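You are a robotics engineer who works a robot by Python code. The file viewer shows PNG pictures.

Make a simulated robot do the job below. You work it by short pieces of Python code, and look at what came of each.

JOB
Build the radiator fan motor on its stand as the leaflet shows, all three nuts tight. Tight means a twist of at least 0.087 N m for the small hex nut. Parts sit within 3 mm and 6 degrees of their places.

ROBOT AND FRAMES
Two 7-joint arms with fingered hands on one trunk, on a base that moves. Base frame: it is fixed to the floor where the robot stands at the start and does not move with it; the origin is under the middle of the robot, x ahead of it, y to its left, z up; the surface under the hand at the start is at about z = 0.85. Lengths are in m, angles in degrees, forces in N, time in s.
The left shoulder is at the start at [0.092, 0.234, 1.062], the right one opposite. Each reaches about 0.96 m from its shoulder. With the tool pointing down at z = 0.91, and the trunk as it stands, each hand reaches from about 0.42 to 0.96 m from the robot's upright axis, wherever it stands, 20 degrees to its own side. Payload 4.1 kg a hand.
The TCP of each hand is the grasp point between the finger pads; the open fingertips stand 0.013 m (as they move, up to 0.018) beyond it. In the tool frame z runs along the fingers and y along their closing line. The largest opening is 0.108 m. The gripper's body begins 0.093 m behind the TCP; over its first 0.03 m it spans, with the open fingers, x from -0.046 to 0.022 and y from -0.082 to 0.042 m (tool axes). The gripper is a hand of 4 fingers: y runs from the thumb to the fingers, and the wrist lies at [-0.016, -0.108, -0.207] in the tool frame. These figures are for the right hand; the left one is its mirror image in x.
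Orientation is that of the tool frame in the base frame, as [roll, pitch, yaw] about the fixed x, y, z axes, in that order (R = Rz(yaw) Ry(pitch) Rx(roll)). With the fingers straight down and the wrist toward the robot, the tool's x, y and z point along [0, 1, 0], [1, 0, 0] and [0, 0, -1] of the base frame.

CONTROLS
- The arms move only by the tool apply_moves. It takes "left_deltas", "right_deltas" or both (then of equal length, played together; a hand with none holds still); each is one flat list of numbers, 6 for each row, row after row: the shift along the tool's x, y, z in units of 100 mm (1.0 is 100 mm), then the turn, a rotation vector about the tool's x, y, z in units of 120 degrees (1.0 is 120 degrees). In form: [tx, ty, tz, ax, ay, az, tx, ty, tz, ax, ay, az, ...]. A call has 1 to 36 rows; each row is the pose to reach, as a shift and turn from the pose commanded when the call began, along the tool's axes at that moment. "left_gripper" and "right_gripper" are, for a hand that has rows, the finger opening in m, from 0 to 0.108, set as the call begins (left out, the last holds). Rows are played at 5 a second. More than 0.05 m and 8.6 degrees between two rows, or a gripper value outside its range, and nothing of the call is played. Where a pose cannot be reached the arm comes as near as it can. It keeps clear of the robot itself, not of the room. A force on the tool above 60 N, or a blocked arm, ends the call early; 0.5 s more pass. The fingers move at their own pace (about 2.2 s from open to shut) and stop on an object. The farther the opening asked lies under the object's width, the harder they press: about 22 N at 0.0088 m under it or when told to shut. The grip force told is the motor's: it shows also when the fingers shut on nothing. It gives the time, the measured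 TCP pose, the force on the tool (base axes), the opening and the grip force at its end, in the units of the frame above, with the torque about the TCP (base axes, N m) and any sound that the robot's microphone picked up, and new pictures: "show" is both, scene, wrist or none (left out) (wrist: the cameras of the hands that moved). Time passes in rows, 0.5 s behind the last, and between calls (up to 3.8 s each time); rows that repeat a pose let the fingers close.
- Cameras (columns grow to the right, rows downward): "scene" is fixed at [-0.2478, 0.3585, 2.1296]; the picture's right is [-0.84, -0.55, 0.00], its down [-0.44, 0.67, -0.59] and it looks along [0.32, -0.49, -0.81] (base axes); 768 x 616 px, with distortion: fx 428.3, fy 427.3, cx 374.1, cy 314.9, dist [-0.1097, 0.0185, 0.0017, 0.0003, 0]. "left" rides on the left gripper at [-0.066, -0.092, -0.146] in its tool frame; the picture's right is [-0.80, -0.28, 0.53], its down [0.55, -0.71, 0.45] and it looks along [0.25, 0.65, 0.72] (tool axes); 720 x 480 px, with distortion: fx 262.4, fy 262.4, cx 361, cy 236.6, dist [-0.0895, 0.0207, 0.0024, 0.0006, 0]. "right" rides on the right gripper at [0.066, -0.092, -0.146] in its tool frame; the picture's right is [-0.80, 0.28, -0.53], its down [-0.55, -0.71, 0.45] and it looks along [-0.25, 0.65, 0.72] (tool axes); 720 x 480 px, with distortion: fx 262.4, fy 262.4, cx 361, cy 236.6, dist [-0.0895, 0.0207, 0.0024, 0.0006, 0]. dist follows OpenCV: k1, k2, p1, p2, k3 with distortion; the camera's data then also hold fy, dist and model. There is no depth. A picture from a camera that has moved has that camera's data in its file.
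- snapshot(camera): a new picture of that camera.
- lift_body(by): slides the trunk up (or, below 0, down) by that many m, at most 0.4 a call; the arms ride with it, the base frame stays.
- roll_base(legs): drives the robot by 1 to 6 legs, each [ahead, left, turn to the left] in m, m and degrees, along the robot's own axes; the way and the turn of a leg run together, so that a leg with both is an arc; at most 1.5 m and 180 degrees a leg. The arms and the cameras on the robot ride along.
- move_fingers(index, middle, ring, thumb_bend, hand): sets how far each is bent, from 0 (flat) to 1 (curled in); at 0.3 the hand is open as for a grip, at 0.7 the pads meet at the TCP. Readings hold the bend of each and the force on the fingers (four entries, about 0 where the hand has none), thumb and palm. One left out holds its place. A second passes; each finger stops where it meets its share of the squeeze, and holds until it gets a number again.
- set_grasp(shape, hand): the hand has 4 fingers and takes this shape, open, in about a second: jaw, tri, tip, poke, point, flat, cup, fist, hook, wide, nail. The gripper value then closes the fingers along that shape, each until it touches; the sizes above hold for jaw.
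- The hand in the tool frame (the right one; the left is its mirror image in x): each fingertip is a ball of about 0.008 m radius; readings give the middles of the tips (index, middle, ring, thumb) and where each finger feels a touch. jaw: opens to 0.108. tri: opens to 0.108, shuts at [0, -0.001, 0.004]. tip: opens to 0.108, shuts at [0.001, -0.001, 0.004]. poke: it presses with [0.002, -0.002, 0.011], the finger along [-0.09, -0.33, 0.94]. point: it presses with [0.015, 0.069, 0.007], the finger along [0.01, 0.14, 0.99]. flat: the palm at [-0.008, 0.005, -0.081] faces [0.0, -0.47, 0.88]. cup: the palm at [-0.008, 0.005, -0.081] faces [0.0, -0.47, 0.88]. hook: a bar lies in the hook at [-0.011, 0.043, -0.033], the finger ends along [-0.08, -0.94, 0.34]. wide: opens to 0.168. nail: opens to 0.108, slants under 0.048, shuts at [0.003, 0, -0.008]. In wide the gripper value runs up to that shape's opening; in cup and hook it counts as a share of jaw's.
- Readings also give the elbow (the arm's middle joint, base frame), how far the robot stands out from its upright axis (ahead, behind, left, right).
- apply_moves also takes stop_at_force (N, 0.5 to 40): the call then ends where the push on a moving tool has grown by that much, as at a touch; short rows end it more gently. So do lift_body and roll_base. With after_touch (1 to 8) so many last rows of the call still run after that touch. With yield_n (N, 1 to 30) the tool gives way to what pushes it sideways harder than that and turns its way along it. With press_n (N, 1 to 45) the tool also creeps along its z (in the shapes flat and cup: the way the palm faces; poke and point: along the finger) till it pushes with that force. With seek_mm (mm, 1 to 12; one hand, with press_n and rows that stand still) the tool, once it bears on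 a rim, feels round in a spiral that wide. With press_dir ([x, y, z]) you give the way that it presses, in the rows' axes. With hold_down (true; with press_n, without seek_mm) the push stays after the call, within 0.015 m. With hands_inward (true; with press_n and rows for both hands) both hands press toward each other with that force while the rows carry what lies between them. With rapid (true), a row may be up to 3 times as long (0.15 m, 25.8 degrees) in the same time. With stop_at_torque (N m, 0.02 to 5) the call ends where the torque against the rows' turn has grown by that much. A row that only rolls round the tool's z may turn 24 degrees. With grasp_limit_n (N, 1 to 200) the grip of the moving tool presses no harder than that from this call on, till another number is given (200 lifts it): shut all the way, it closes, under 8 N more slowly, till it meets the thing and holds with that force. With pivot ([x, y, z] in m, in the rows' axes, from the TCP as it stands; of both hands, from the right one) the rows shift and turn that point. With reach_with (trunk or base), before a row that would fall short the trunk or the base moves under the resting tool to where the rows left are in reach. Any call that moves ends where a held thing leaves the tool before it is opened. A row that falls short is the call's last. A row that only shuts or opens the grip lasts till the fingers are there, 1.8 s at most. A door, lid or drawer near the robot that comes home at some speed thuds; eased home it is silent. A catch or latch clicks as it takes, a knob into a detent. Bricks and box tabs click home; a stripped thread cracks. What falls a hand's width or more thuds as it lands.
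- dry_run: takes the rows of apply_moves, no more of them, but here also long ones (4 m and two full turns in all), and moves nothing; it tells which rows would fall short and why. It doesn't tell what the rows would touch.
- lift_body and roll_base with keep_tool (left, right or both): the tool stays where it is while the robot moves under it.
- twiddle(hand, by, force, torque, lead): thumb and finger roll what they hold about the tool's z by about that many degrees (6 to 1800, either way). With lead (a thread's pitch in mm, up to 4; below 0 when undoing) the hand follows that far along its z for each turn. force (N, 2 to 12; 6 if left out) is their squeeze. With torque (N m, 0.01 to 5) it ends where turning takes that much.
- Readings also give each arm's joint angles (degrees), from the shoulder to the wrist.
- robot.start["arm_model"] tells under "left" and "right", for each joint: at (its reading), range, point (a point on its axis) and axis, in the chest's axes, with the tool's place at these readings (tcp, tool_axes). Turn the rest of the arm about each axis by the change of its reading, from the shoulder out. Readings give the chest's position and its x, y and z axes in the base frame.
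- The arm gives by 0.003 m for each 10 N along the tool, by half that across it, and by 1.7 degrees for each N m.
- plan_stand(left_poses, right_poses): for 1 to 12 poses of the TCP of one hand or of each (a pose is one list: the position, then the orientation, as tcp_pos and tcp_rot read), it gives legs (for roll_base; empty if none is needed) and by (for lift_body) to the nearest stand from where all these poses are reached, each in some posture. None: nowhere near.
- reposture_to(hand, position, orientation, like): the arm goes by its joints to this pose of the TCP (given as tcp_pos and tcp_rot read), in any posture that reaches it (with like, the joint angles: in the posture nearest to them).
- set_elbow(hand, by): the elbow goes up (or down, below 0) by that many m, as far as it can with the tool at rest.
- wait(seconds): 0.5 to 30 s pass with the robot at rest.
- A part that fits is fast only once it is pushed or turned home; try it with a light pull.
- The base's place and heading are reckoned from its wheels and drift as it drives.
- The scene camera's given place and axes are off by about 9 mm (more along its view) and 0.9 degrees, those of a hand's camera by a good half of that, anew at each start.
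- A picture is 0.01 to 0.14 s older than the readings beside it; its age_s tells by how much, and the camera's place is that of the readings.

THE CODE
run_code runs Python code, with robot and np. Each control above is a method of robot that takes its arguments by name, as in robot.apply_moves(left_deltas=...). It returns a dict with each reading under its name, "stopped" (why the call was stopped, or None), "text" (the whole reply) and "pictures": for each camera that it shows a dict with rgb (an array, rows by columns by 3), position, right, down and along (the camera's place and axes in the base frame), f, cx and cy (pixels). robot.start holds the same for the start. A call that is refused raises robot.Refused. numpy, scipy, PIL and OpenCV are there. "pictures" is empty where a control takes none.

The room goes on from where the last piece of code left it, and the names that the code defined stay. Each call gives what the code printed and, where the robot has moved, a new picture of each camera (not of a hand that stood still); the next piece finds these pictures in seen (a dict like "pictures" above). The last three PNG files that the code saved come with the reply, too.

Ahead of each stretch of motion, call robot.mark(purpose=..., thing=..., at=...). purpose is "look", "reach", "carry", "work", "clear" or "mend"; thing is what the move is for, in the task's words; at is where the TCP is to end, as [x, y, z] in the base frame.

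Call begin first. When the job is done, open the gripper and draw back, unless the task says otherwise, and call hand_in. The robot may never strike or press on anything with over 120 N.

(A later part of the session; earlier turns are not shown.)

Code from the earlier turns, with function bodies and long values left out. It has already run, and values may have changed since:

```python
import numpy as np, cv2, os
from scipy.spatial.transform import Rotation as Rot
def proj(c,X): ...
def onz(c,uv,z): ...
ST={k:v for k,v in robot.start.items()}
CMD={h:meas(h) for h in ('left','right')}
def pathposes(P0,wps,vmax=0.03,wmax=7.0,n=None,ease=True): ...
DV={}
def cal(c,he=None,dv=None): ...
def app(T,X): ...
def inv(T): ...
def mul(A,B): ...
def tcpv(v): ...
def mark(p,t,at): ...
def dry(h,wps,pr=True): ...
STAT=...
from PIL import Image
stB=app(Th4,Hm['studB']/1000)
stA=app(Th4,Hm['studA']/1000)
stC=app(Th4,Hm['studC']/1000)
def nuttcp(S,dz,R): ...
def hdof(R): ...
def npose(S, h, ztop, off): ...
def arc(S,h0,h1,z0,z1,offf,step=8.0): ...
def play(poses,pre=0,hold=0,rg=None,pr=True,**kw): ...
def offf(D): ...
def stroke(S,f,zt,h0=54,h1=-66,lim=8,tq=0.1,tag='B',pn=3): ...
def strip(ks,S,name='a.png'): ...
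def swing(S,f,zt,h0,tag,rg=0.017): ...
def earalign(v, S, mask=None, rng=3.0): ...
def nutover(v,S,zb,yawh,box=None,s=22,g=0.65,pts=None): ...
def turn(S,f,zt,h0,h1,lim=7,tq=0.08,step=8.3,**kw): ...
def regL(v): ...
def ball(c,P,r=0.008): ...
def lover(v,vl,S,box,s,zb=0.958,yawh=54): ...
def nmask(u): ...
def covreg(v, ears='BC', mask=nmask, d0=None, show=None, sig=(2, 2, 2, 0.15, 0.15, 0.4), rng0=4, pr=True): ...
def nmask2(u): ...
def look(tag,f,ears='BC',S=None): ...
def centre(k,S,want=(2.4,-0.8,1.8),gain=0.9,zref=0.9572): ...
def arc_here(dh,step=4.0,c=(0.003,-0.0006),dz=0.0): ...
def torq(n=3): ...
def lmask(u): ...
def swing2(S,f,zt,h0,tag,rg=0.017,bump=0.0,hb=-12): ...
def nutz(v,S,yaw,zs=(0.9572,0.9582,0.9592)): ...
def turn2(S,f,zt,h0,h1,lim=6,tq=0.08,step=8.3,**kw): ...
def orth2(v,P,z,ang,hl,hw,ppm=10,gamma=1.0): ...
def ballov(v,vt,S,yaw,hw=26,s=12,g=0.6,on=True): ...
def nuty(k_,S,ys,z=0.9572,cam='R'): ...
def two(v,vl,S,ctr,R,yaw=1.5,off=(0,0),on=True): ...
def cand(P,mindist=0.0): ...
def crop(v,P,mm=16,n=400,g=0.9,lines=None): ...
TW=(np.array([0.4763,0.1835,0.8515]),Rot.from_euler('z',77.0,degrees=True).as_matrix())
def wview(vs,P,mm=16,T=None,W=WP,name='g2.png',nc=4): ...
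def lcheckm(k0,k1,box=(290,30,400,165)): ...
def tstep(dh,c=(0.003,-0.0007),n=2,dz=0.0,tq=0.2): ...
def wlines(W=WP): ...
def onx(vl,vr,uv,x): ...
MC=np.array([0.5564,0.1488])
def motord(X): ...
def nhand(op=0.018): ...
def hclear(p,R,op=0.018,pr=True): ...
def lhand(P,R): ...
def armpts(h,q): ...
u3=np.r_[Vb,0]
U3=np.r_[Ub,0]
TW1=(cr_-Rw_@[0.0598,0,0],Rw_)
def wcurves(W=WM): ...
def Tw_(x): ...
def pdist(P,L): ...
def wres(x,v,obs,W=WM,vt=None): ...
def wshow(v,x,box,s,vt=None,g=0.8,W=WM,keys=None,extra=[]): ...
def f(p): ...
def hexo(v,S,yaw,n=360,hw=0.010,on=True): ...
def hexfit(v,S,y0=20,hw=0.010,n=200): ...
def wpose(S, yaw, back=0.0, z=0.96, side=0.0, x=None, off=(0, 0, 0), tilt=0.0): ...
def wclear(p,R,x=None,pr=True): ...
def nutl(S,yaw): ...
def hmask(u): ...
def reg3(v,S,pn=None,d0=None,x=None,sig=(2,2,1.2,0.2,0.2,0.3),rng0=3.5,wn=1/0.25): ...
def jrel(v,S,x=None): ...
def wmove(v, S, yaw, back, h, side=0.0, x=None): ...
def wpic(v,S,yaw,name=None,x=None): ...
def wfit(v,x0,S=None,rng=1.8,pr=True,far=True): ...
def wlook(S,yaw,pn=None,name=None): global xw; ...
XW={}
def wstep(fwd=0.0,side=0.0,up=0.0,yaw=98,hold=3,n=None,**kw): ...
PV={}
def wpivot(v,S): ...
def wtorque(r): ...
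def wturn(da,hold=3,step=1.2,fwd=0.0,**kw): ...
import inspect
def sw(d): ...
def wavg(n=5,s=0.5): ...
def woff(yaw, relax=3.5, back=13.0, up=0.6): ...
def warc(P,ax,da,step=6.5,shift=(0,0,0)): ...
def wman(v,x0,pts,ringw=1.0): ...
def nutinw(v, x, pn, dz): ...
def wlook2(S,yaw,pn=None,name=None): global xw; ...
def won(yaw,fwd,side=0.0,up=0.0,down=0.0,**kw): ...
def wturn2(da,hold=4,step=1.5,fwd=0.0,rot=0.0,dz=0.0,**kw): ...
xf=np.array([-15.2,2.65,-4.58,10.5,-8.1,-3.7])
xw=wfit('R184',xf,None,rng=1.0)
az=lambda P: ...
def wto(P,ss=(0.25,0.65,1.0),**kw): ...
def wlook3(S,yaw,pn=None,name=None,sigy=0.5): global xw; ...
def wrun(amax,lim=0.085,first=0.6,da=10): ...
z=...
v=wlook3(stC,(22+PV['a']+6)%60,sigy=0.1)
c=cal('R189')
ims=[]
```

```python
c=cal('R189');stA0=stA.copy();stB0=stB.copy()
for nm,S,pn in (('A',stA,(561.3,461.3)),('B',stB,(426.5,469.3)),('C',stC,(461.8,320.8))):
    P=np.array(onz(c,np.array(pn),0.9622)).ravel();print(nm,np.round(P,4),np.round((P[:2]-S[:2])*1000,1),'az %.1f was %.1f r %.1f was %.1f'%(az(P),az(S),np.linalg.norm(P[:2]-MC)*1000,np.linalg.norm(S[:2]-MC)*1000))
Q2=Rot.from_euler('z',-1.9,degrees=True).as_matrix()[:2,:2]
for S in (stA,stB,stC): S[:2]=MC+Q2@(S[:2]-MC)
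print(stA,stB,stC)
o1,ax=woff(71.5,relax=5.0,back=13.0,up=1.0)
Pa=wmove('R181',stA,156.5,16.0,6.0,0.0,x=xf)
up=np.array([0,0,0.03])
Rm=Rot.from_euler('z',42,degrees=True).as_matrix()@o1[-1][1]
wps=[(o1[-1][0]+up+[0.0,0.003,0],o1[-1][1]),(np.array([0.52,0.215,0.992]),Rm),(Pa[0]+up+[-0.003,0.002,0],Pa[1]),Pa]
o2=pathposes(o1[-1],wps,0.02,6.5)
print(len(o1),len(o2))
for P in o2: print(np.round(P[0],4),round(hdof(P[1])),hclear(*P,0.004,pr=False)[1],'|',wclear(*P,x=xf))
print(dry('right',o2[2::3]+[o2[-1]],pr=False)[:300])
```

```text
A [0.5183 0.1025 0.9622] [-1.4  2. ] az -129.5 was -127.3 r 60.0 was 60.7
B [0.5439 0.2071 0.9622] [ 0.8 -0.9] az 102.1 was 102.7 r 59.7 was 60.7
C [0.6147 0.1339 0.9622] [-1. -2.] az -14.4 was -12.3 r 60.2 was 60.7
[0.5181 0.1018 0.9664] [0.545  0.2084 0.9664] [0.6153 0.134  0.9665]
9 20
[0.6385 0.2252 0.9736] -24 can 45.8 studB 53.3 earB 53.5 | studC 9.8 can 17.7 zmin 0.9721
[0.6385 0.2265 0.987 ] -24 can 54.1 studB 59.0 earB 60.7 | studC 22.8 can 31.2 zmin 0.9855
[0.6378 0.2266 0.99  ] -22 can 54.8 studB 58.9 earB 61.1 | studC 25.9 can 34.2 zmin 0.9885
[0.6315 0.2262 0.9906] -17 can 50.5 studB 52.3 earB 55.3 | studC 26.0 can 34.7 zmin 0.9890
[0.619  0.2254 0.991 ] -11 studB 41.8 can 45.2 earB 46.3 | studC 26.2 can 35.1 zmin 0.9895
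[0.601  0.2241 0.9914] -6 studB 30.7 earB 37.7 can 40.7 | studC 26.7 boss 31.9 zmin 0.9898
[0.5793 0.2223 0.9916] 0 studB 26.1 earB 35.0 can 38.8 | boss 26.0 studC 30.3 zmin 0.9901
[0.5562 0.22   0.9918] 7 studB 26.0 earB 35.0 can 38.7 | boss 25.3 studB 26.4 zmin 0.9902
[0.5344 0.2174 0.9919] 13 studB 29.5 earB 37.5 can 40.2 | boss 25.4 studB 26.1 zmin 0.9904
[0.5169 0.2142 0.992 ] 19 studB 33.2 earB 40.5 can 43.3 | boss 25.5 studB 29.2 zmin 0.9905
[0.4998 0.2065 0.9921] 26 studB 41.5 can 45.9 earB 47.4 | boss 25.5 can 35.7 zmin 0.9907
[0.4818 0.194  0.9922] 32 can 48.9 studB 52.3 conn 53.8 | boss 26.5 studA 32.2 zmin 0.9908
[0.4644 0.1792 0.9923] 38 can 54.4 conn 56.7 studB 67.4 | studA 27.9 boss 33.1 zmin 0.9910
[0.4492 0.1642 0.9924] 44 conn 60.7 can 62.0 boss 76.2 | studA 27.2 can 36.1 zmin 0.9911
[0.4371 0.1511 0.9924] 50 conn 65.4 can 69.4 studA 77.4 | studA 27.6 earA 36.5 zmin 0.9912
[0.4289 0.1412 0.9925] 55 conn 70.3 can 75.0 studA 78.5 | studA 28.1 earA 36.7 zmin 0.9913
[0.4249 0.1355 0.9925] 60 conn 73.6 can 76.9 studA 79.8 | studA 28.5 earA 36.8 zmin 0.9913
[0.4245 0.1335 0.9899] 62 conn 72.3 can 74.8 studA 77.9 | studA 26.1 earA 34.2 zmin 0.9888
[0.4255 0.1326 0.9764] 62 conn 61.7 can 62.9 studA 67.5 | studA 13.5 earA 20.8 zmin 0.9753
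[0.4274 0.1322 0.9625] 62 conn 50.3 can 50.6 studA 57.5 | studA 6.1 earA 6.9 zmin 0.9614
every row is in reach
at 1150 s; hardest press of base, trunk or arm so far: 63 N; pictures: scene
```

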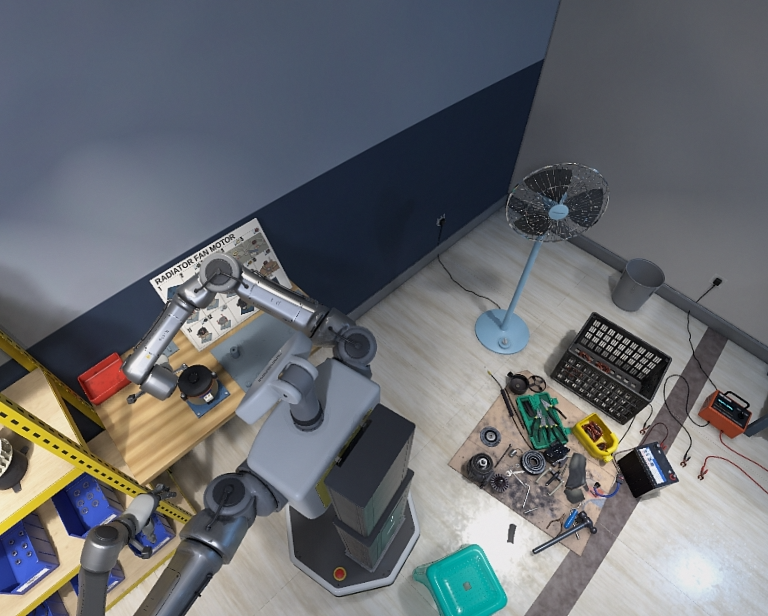

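```python
mark('carry','wrench to nut A',Pa[0])
r=play(o1,stop_at_force=5.5,pr=False);print(r['stopped'],r['right_force'])
if not r['stopped']:
    o2b=o2[:-2]+[(Pa[0]+[-0.0015,0.001,0.017],Pa[1]),(Pa[0]+[-0.0005,0.0,0.006],Pa[1]),Pa]
    r=play(o2b,hold=2);print(ST['right_joint angles'])
    DV['R189']=np.array([2.3,0.8,-1.8,0.4,0.0,-0.1]);xw=xf.copy()
    v=wlook3(stA,21,sigy=0.3);print(hexfit(v,stA))
```

```text
None [0.0, 0.0, -1.1]
t 1157.5 hd 63.7 z 0.9639 op 0.0000 g 10.6 F [-0.1, -0.19, -0.83] T [0.01, -0.01, -0.01] tips [[3.9, 8.5, -7.0], [2.2, -8.5, -8.2]] touch [[2.2, 6.9, 0.3], [2.3, -2.9, -0.9]]  
[116.0, 53.7, -109.3, 133.6, -133.2, 18.6, -100.4]
n51 0.04/0.26; 
 R190 [ 2.89  0.83 -1.57  0.33 -0.01 -0.11] true z 0.9609 meas 0.9639
ro n19 0.12/0.16; ri n39 -0.01/0.21; jn n11 0.34/0.26; jf n3 -0.44/0.05; jv1 n12 0.03/0.08; job n7 0.11/0.08; rb n17 0.16/0.22; 
 wrench [-15.22   2.67  -4.49  11.76  -7.74  -4.04] jaw [-76.76   9.05 -12.12]
{'back': 15.17, 'side': 0.75, 'h': 6.31, 'yaw': 157.14, 'pitch': 0.08, 'roll': 1.14}
(18.5, 0.37)
at 1157 s; hardest press of base, trunk or arm so far: 63 N; pictures: scene, right, wR190.png
```

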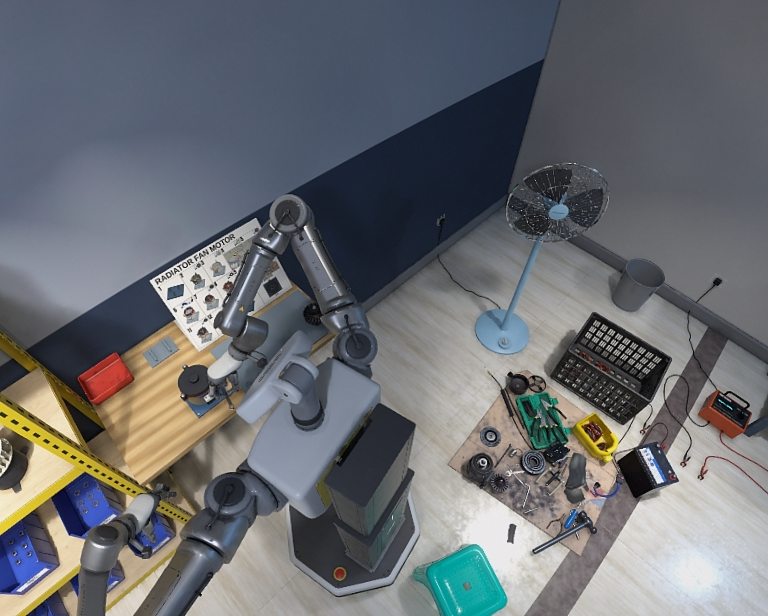

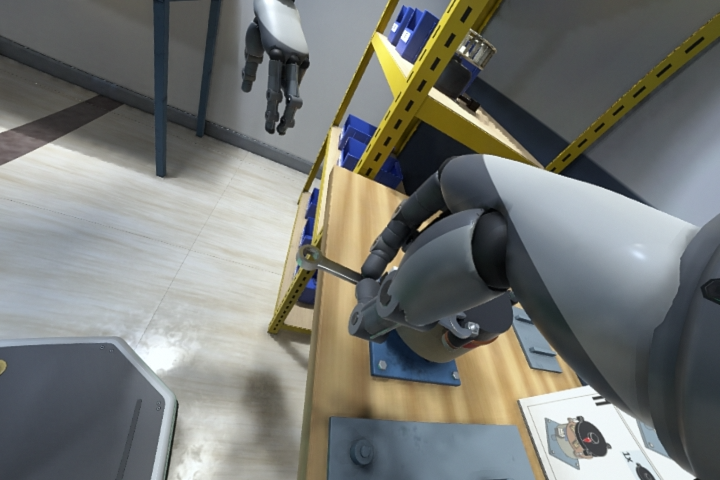

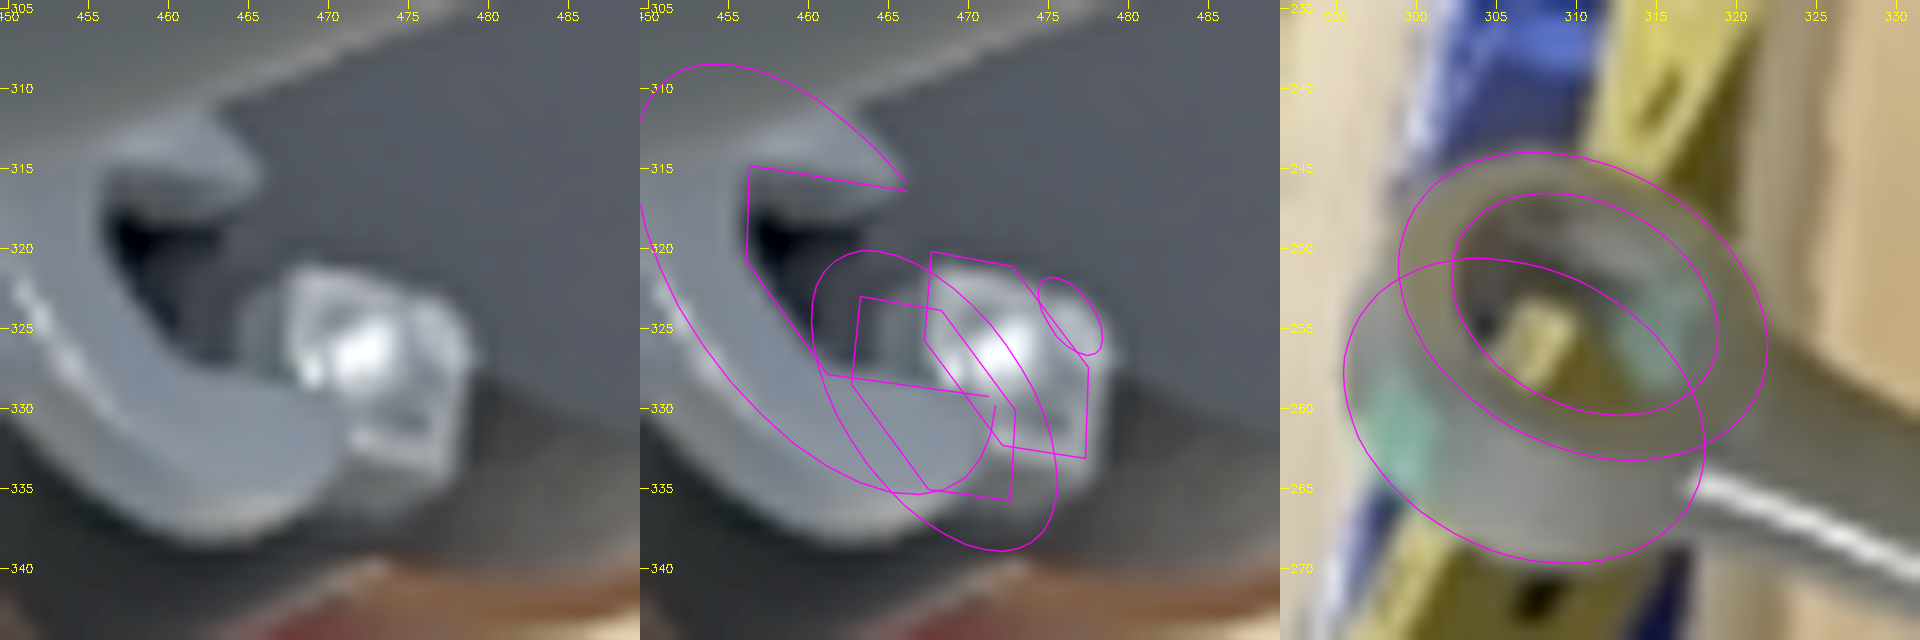

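```python
O=reg3('R190',stA,np.array([472.8,327.6]),sig=(1.5,1.5,0.8,0.25,0.25,0.4),rng0=2.5,wn=1/0.15);o=jrel('R190',stA,xw);print(hexfit('R190',stA))
xm=xw.copy();xm[3]=11.0
P=wmove('R190',stA,154.6,14.5,3.6,0.0,x=xm);print(np.round((P[0]-CMD['right'][0])*1000,1),np.round(np.degrees(Rot.from_matrix(P[1]@CMD['right'][1].T).as_rotvec()),1),hclear(*P,0.004,pr=False)[1])
mark('work','set the wrench on nut A',P[0])
r=wto(P,stop_at_force=3)
v=wlook3(stA,19,sigy=0.1);print(hexfit(v,stA))
```

```text
n51 -0.04/0.29; nut [-0.01 -0.14] 
 R190 [ 3.07  2.36 -1.23  0.18  0.15 -0.72] true z 0.9613 meas 0.9639
{'back': 15.4, 'side': 1.33, 'h': 6.53, 'yaw': 156.53, 'pitch': 0.17, 'roll': 1.33}
(17.9, 0.39)
[ 1.8  1.5 -3.2] [ 0.5 -0.4 -1.9] conn 46.6 can 47.3 studA 54.7
t 1158.8 hd 62.1 z 0.9594 op 0.0000 g 9.6 F [0.17, -0.3, -0.64] T [0.0, -0.01, -0.01] tips [[3.9, 8.5, -7.0], [2.2, -8.5, -8.2]] touch [[1.9, 7.3, 0.4], [1.7, -2.7, -0.7]]  
n51 0.04/0.27; 
 R191 [ 2.48  2.43 -1.53  0.17  0.22 -0.71] true z 0.9578 meas 0.9594
ro n20 0.17/0.34; ri n44 -0.05/0.20; jn n12 0.17/0.09; jv1 n12 0.02/0.09; job n7 0.26/0.10; rb n17 0.21/0.20; 
 wrench [-15.15   2.68  -4.56  11.04  -7.62  -4.23] jaw [-76.69   9.21 -12.09]
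{'back': 15.12, 'side': 0.25, 'h': 3.18, 'yaw': 154.8, 'pitch': 0.16, 'roll': 0.07}
(19.1, 0.26)
at 1159 s; hardest press of base, trunk or arm so far: 63 N; pictures: scene, right, wR191.png
```

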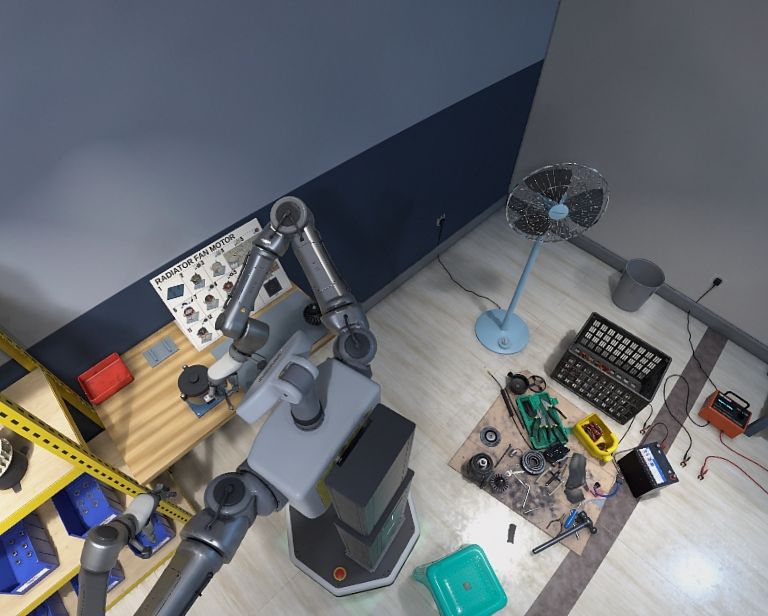

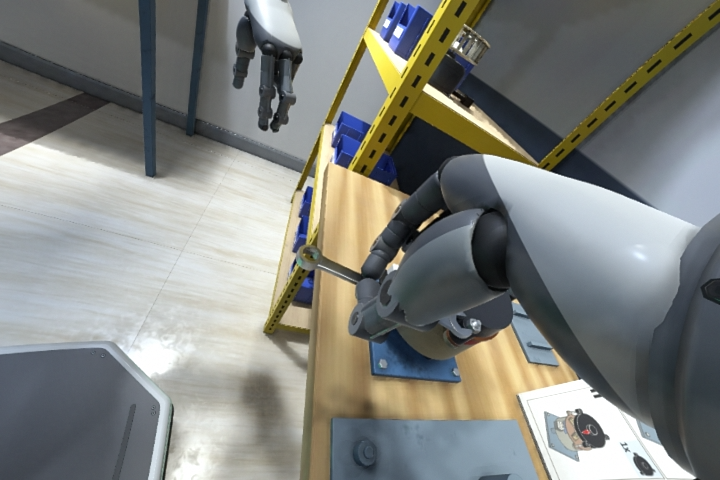

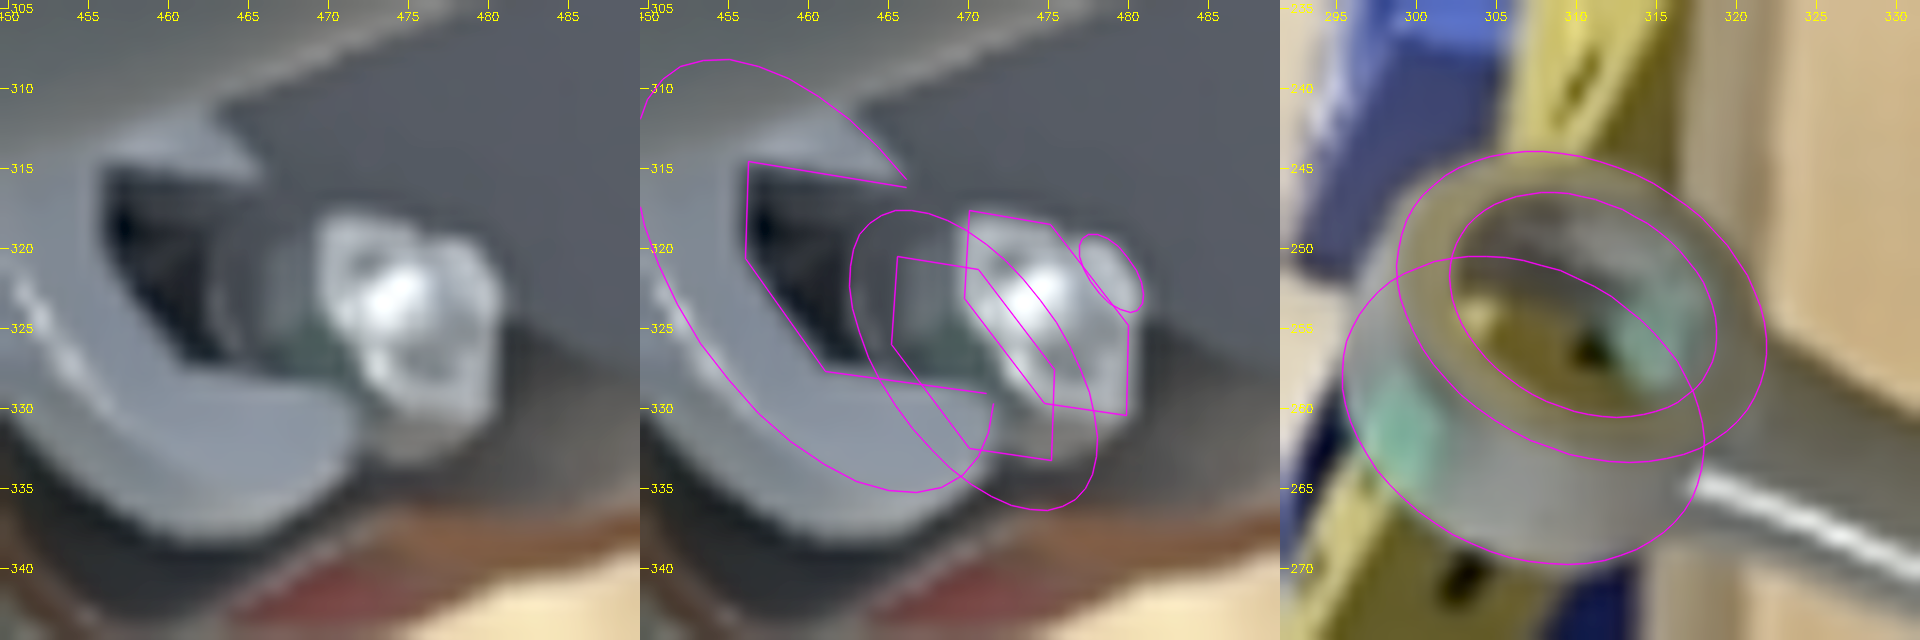

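```python
print(nutinw('R191',xw,(474.8,323.9),1.8))
r=won(155.5,13.0,side=-0.2,up=0.3,down=0.2,stop_at_force=2.5)
v=wlook3(stA,19,sigy=0.1);print(hexfit(v,stA))
```

```text
(np.float64(15.0), np.float64(0.17))
t 1161.8 push back -0.29 side -0.59 up -0.61 T [0.0, -0.02, -0.02] g 10.4 op 0.0 went 13.0  
n53 0.05/0.29; 
 R192 [ 1.58  3.61 -1.84  0.15  0.28 -0.7 ] true z 0.9576 meas 0.9588
ro n24 0.06/0.22; ri n52 -0.07/0.17; jn n8 0.08/0.30; jv1 n11 0.02/0.28; rb n17 0.07/0.29; 
 wrench [-15.14   3.37  -3.97  11.31  -6.23  -4.86] jaw [-76.79  10.45  -9.92]
{'back': 2.82, 'side': 2.87, 'h': 1.01, 'yaw': 155.58, 'pitch': 1.53, 'roll': 0.27}
(18.5, 0.31)
at 1162 s; hardest press of base, trunk or arm so far: 63 N; pictures: scene, right, wR192.png
```

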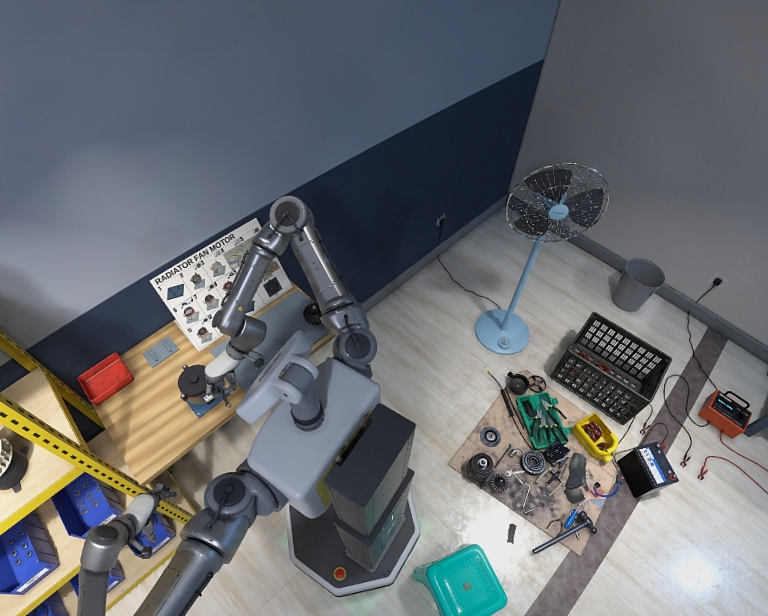

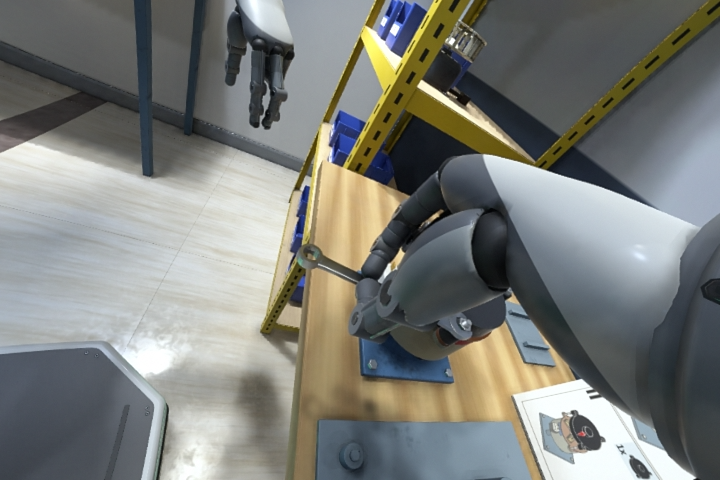

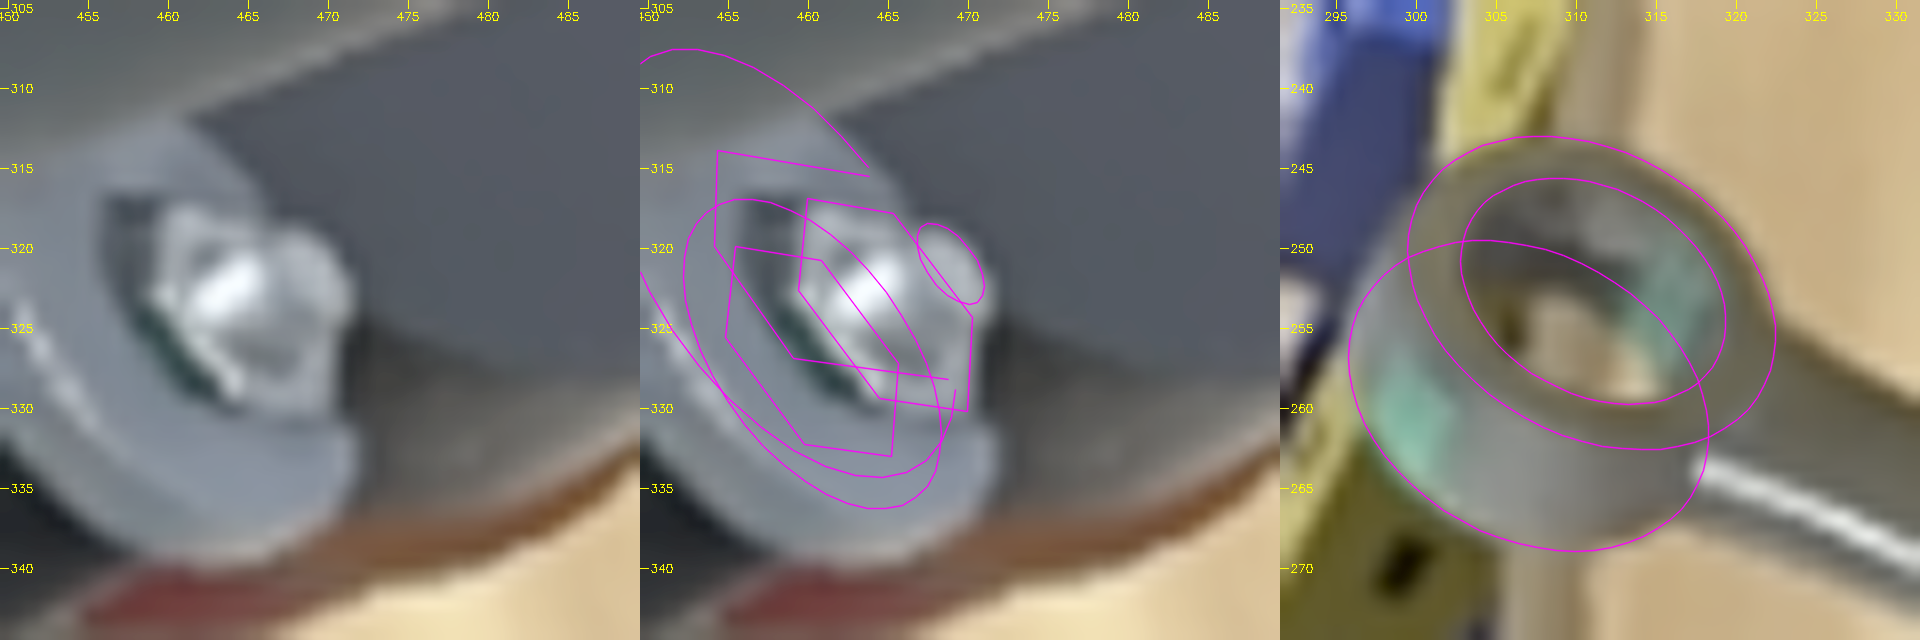

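```python
xw=wfit('R192',np.array([-15.2,2.3,-4.55,11,-7.7,-3.0]),None,rng=1.2);XW['R192']=xw.copy();jrel('R192',stA,xw)
def nuttool(v,pn): return app(inv(tcpv(v)),np.array(onz(cal(v),np.array(pn,float),0.9622)).ravel()-[0,0,0.0025])
print(np.round(nuttool('R192',(464.8,323.5))*1000,1),np.round(nuttool('R181',(463.3,322.2))*1000,1))
PV['t']=nuttool('R192',(464.8,323.5));PV['a']=0.0;PV['log']=[]
p0,R0=CMD['right'];ax=p0+R0@PV['t'];print(ax)
for d in range(0,-61,-10): print(d,hclear(*sw(d),0.004,pr=False)[1])
print(dry('right',[sw(d) for d in range(-10,-51,-10)],pr=False)[:200])
mark('work','tighten nut A with the wrench',sw(-40)[0])
tz,tf,r=wturn2(-3,step=0.8,hold=3,fwd=1.2,stop_at_force=2.6)
if not r['stopped']: wrun(43,first=0,da=8)
v=wlook3(stA,(19+PV['a']+5)%60,sigy=0.1);print(hexfit(v,stA))
```

```text
ro n24 0.16/0.21; ri n53 0.02/0.19; jn n8 0.36/0.31; jf n7 -0.14/0.12; jv1 n12 0.04/0.06; jv2 n5 -0.04/0.08; job n7 0.12/0.13; rb n17 0.18/0.34; 
 wrench [-15.27   2.38  -4.36  12.35  -7.29  -3.21] jaw [-76.95   7.85 -11.56]
{'back': 3.46, 'side': -0.04, 'h': 2.11, 'yaw': 153.91, 'pitch': 0.66, 'roll': 1.48}
[-80.    9.  -12.2] [-78.6   9.4 -12. ]
[0.5168 0.0991 0.962 ]
0 conn 38.1 can 40.5 studA 45.1
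-10 conn 31.8 can 37.3 studA 44.7
-20 conn 26.6 can 31.3 studA 44.3
-30 conn 22.8 can 23.2 boss 42.0
-40 can 16.2 conn 21.4 boss 36.0
-50 can 9.6 conn 18.6 studB 28.8
-60 can 5.4 conn 18.5 studB 20.7
every row is in reach
t 1163.4 turned -3.0  Tz 0.03 + rxF 0.002 = 0.032 | radial 0.11 up -0.09 g 9.5 op 0.0000 22.8 11.3  
t 1165.2 turned -11.0  Tz 0.01 + rxF 0.140 = 0.150 | radial 0.03 up -0.64 g 9.6 op 0.0000 23.4 13.2  
n35 0.05/0.25; 
 R193 [ 2.75  2.27 -1.43  0.1   0.29 -0.71] true z 0.9580 meas 0.9596
ro n26 0.20/0.20; ri n54 0.02/0.24; jn n6 -0.12/0.11; jf n3 -0.34/0.12; jv1 n12 0.26/0.10; jv2 n5 -0.10/0.00; job n7 -0.07/0.52; rb n19 0.13/0.13; 
 wrench [-15.26   2.37  -4.64  11.41  -7.92  -3.46] jaw [-76.83   8.13 -12.55]
{'back': 0.85, 'side': -1.03, 'h': 3.58, 'yaw': 143.04, 'pitch': -0.04, 'roll': 0.65}
(13.7, 0.42)
at 1165 s; hardest press of base, trunk or arm so far: 63 N; pictures: scene, right, wR193.png
```

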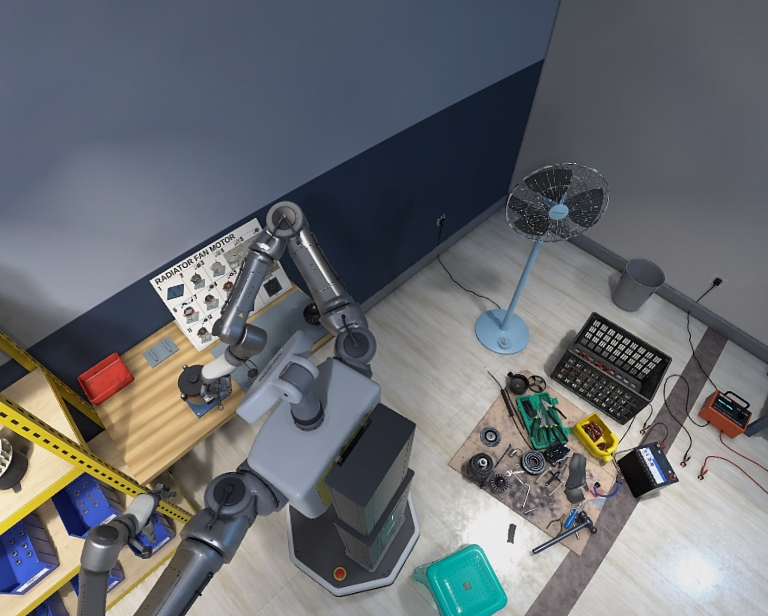

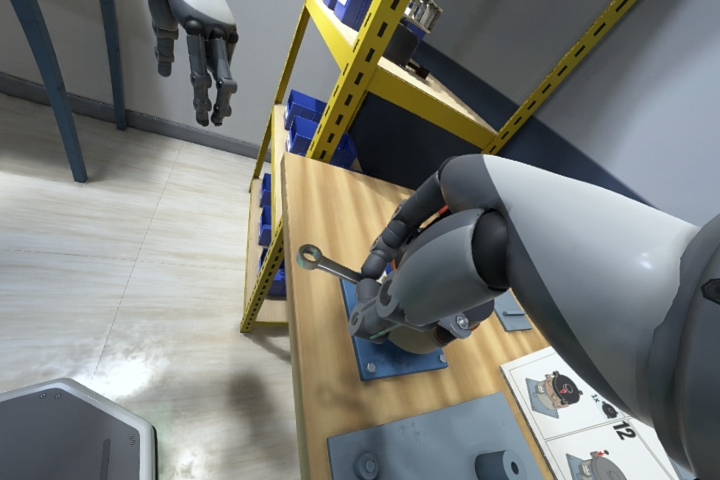

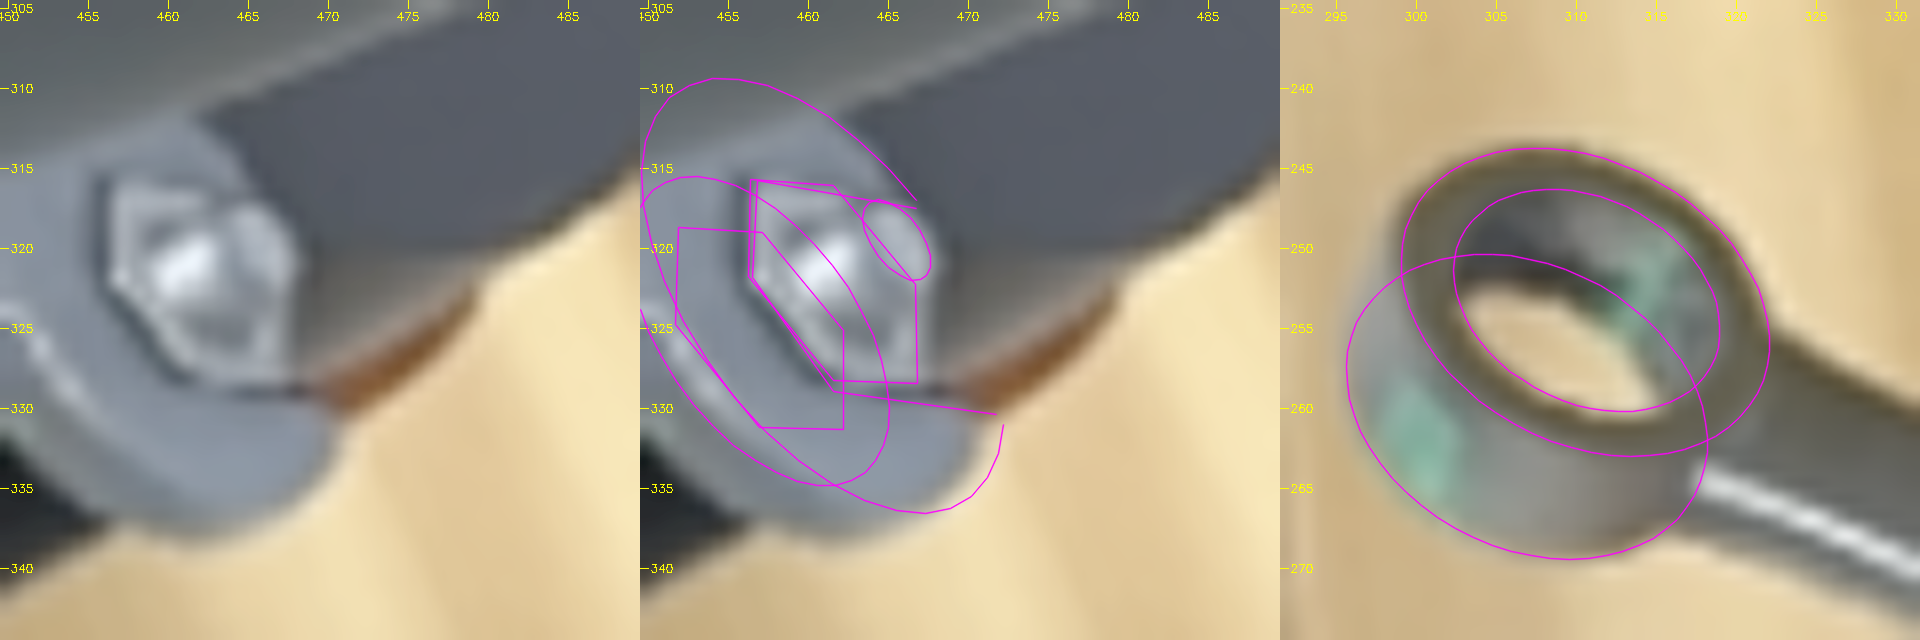

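```python
for i in range(6):
    tz,tf,r=wturn2(-4,step=1.0,hold=5,fwd=-0.1,stop_at_force=2.6)
    if tz+tf>0.17 or r.get('heard'):
        z=wavg(3,0.6)
        if z>0.175 or r.get('heard'): break
v=wlook3(stA,(19+PV['a']+6)%60,sigy=0.1);print(hexfit(v,stA))
```

```text
t 1167.1 turned -15.0  Tz 0.01 + rxF 0.186 = 0.196 | radial -1.60 up -0.72 g 10.1 op 0.0000 22.8 13.9  
mean Tz -0.003 rxF 0.173 twist 0.170 +- 0.009 | radial -1.65 up -0.71 [-0.01 -0.01  0.01] [0.162 0.185 0.173]
t 1171.0 turned -19.0  Tz 0.02 + rxF 0.195 = 0.215 | radial -0.74 up -0.89 g 9.7 op 0.0000 22.3 14.3  
mean Tz -0.007 rxF 0.169 twist 0.162 +- 0.002 | radial -0.57 up -0.44 [-0.01  0.01 -0.02] [0.175 0.149 0.181]
t 1175.0 turned -23.0  Tz 0.00 + rxF 0.212 = 0.212 | radial -0.70 up -0.29 g 9.6 op 0.0000 22.1 14.9  
mean Tz 0.030 rxF 0.200 twist 0.230 +- 0.010 | radial -0.76 up -0.52 [0.04 0.01 0.04] [0.195 0.2   0.205]
n16 0.03/0.23; 
 R194 [ 2.44  1.45 -1.57  0.12  0.34 -0.72] true z 0.9578 meas 0.9584
ro n27 0.19/0.16; ri n52 -0.03/0.27; jn n6 -0.25/0.73; jf n4 -0.27/0.61; jv1 n12 0.14/0.12; jv2 n4 -0.23/0.08; job n4 0.12/0.34; rb n19 0.13/0.13; 
 wrench [-15.26   2.45  -4.87  10.41  -8.72  -3.89] jaw [-76.67   8.67 -13.65]
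{'back': 0.89, 'side': -1.19, 'h': 4.6, 'yaw': 131.31, 'pitch': -0.87, 'roll': -0.25}
(0.2, 0.26)
at 1177 s; hardest press of base, trunk or arm so far: 63 N; pictures: scene, right, wR194.png
```

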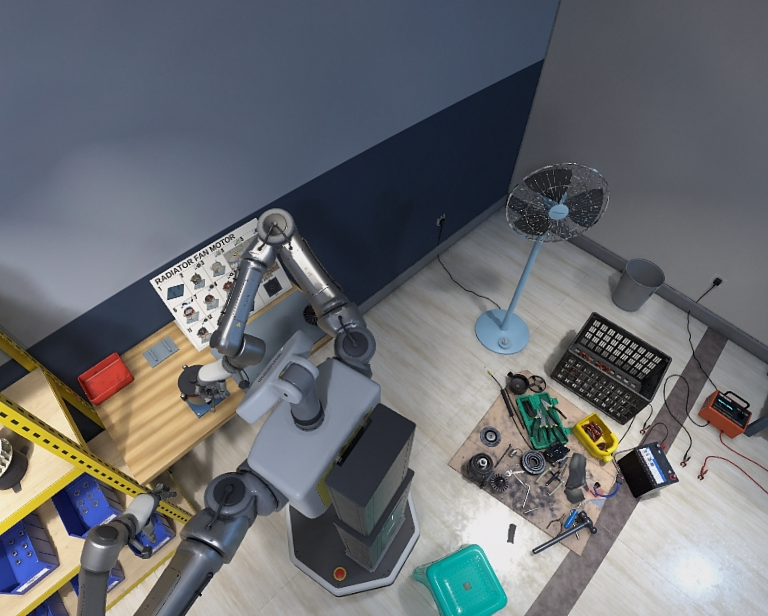

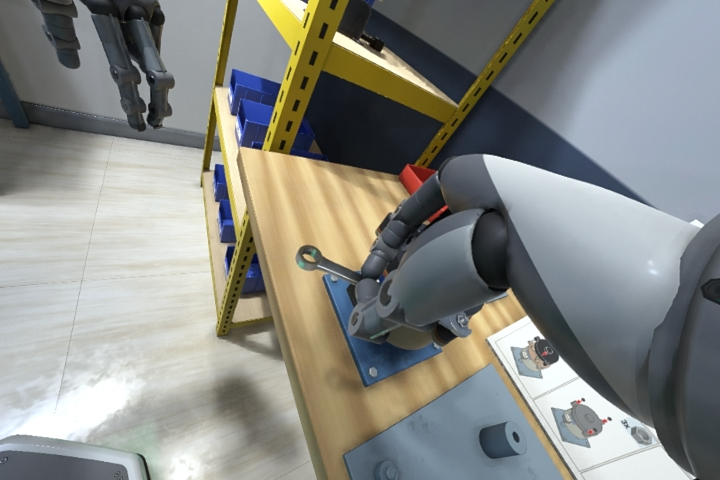

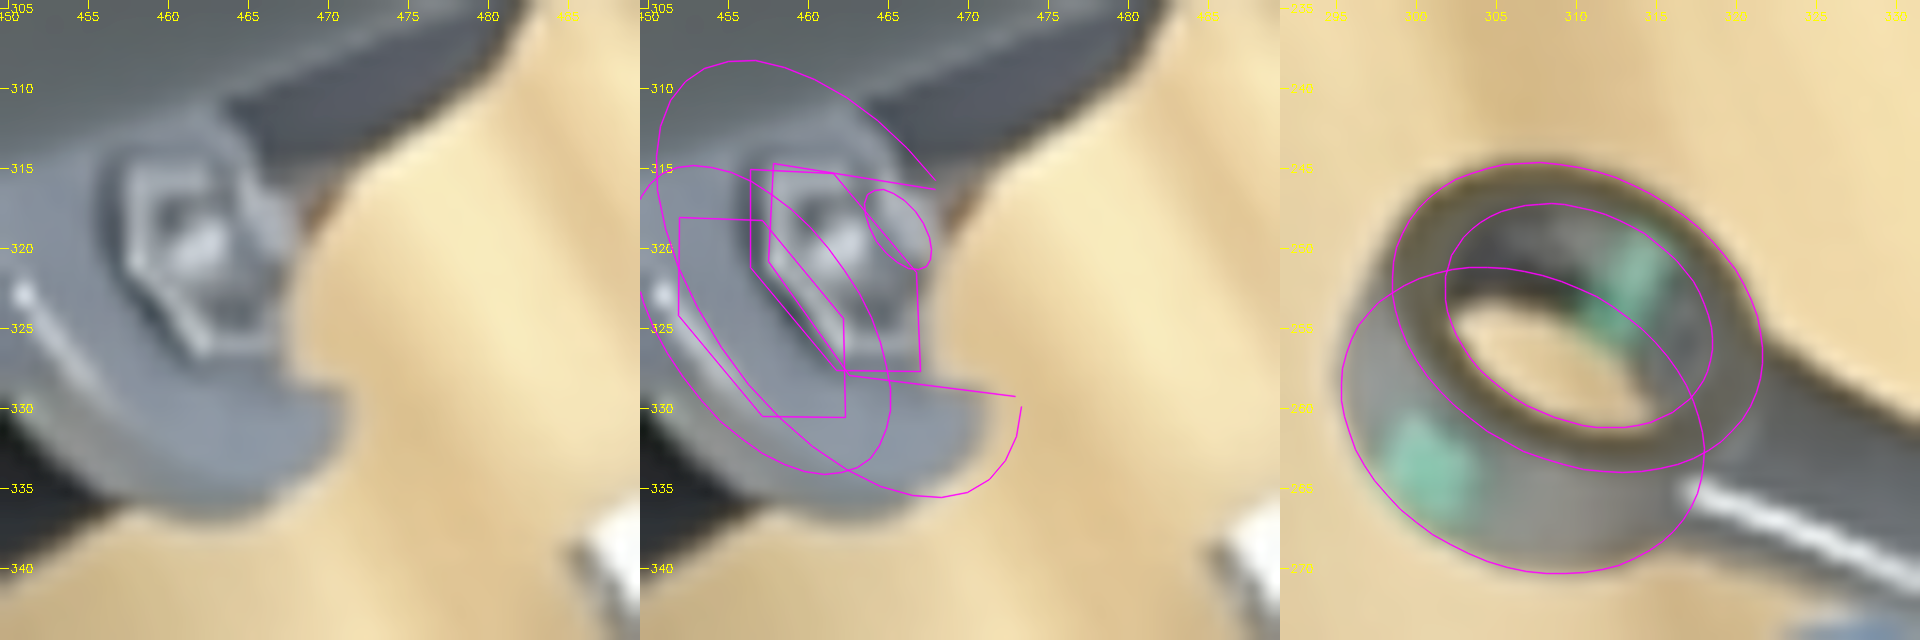

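```python
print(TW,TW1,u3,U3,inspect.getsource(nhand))
xf=np.array([-15.2,2.65,-4.5,11.0,-7.9,-3.9])
def wlay(s,U,yaw=77,z=0.8538,x=xf,roll=0.0):
    Rw=Rot.from_euler('z',yaw,degrees=True).as_matrix()@Rot.from_euler('x',roll,degrees=True).as_matrix();c=np.r_[(TW[0]+s/1000*u3+U/1000*U3)[:2],z]
    return mul((c,Rw),inv(Tw_(x)))
for roll in (0,5,10):
    p,R=wlay(30,-8,roll=roll);X,r_=nhand(0.002);Xw=p+X@R.T;i=np.argsort(Xw[:,2]-r_)[:4];print('roll',roll,np.round(p,4),np.round(Rot.from_matrix(R).as_euler('xyz',degrees=True),1),np.round((Xw[i,2]-r_[i]-0.8505)*1000,1),i)
for s in (0,10,20,25,30,35,40):
    for U in (-4,-8,-12):
        p,R=wlay(s,U,roll=5);cl=[min(hclear(p+[0,0,dz],R,op,pr=False)[0] for dz in np.arange(0,0.15,0.01)) for op in (0.002,0.024)]
        C=wcurves();wc=min(motord(app(mul((p+[0,0,dz],R),Tw_(xf)),np.vstack([C['jo'],C['hn'],C['hf'],C['ro']]))).min() for dz in np.arange(0,0.15,0.01))
        print(s,U,'at table',hclear(p,R,0.024,pr=False)[1],'| column %.1f %.1f wrench %.1f'%(cl[0]*1000,cl[1]*1000,wc*1000))
```

```text
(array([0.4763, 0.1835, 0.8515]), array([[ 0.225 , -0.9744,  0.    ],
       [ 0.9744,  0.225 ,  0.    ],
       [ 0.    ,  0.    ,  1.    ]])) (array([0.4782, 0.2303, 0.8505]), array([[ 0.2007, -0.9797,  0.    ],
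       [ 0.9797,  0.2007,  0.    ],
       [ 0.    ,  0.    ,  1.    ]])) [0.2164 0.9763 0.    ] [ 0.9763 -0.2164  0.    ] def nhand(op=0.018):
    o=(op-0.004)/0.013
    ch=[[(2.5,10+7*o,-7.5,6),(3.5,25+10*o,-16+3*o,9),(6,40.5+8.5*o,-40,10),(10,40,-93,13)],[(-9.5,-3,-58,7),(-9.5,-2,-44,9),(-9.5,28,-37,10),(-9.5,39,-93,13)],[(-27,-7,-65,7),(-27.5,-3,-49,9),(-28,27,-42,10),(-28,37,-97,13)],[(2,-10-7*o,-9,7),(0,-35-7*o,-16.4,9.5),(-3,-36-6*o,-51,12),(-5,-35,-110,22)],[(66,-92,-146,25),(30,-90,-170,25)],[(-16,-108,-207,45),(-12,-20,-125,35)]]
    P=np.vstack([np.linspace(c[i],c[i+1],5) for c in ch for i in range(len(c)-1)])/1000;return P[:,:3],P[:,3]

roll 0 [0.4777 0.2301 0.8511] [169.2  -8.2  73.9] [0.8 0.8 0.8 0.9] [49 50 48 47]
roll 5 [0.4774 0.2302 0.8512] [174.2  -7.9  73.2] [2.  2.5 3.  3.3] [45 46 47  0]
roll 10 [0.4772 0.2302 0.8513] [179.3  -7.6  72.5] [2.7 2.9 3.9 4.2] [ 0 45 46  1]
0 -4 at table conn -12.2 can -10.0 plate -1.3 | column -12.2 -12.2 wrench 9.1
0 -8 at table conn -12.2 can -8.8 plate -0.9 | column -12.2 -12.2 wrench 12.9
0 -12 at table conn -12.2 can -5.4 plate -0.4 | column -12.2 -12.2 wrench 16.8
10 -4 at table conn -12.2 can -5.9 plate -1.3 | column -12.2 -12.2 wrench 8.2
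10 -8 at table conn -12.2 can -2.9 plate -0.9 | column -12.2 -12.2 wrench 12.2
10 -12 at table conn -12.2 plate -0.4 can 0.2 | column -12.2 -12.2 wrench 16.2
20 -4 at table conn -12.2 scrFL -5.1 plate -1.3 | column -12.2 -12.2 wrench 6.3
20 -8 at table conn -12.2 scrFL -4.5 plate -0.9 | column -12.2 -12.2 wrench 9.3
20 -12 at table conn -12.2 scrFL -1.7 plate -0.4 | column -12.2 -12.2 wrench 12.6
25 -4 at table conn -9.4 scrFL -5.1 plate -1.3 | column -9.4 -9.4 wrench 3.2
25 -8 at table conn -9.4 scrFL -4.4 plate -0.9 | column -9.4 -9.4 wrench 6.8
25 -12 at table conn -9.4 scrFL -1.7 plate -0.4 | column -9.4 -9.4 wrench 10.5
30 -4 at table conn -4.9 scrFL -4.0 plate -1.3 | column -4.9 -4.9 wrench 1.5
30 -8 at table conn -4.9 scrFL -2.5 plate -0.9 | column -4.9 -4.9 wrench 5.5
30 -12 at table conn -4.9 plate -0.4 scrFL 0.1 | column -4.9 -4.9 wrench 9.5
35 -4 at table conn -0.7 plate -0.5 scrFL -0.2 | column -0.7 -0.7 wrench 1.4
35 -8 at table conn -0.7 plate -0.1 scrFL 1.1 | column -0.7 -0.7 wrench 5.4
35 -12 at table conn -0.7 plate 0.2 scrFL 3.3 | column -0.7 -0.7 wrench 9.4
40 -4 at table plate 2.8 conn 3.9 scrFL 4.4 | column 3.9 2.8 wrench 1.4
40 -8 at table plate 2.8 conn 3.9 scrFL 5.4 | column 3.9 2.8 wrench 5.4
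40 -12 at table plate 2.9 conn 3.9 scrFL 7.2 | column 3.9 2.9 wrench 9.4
at 1177 s; hardest press of base, trunk or arm so far: 63 N; pictures: none, as the robot has not moved
```

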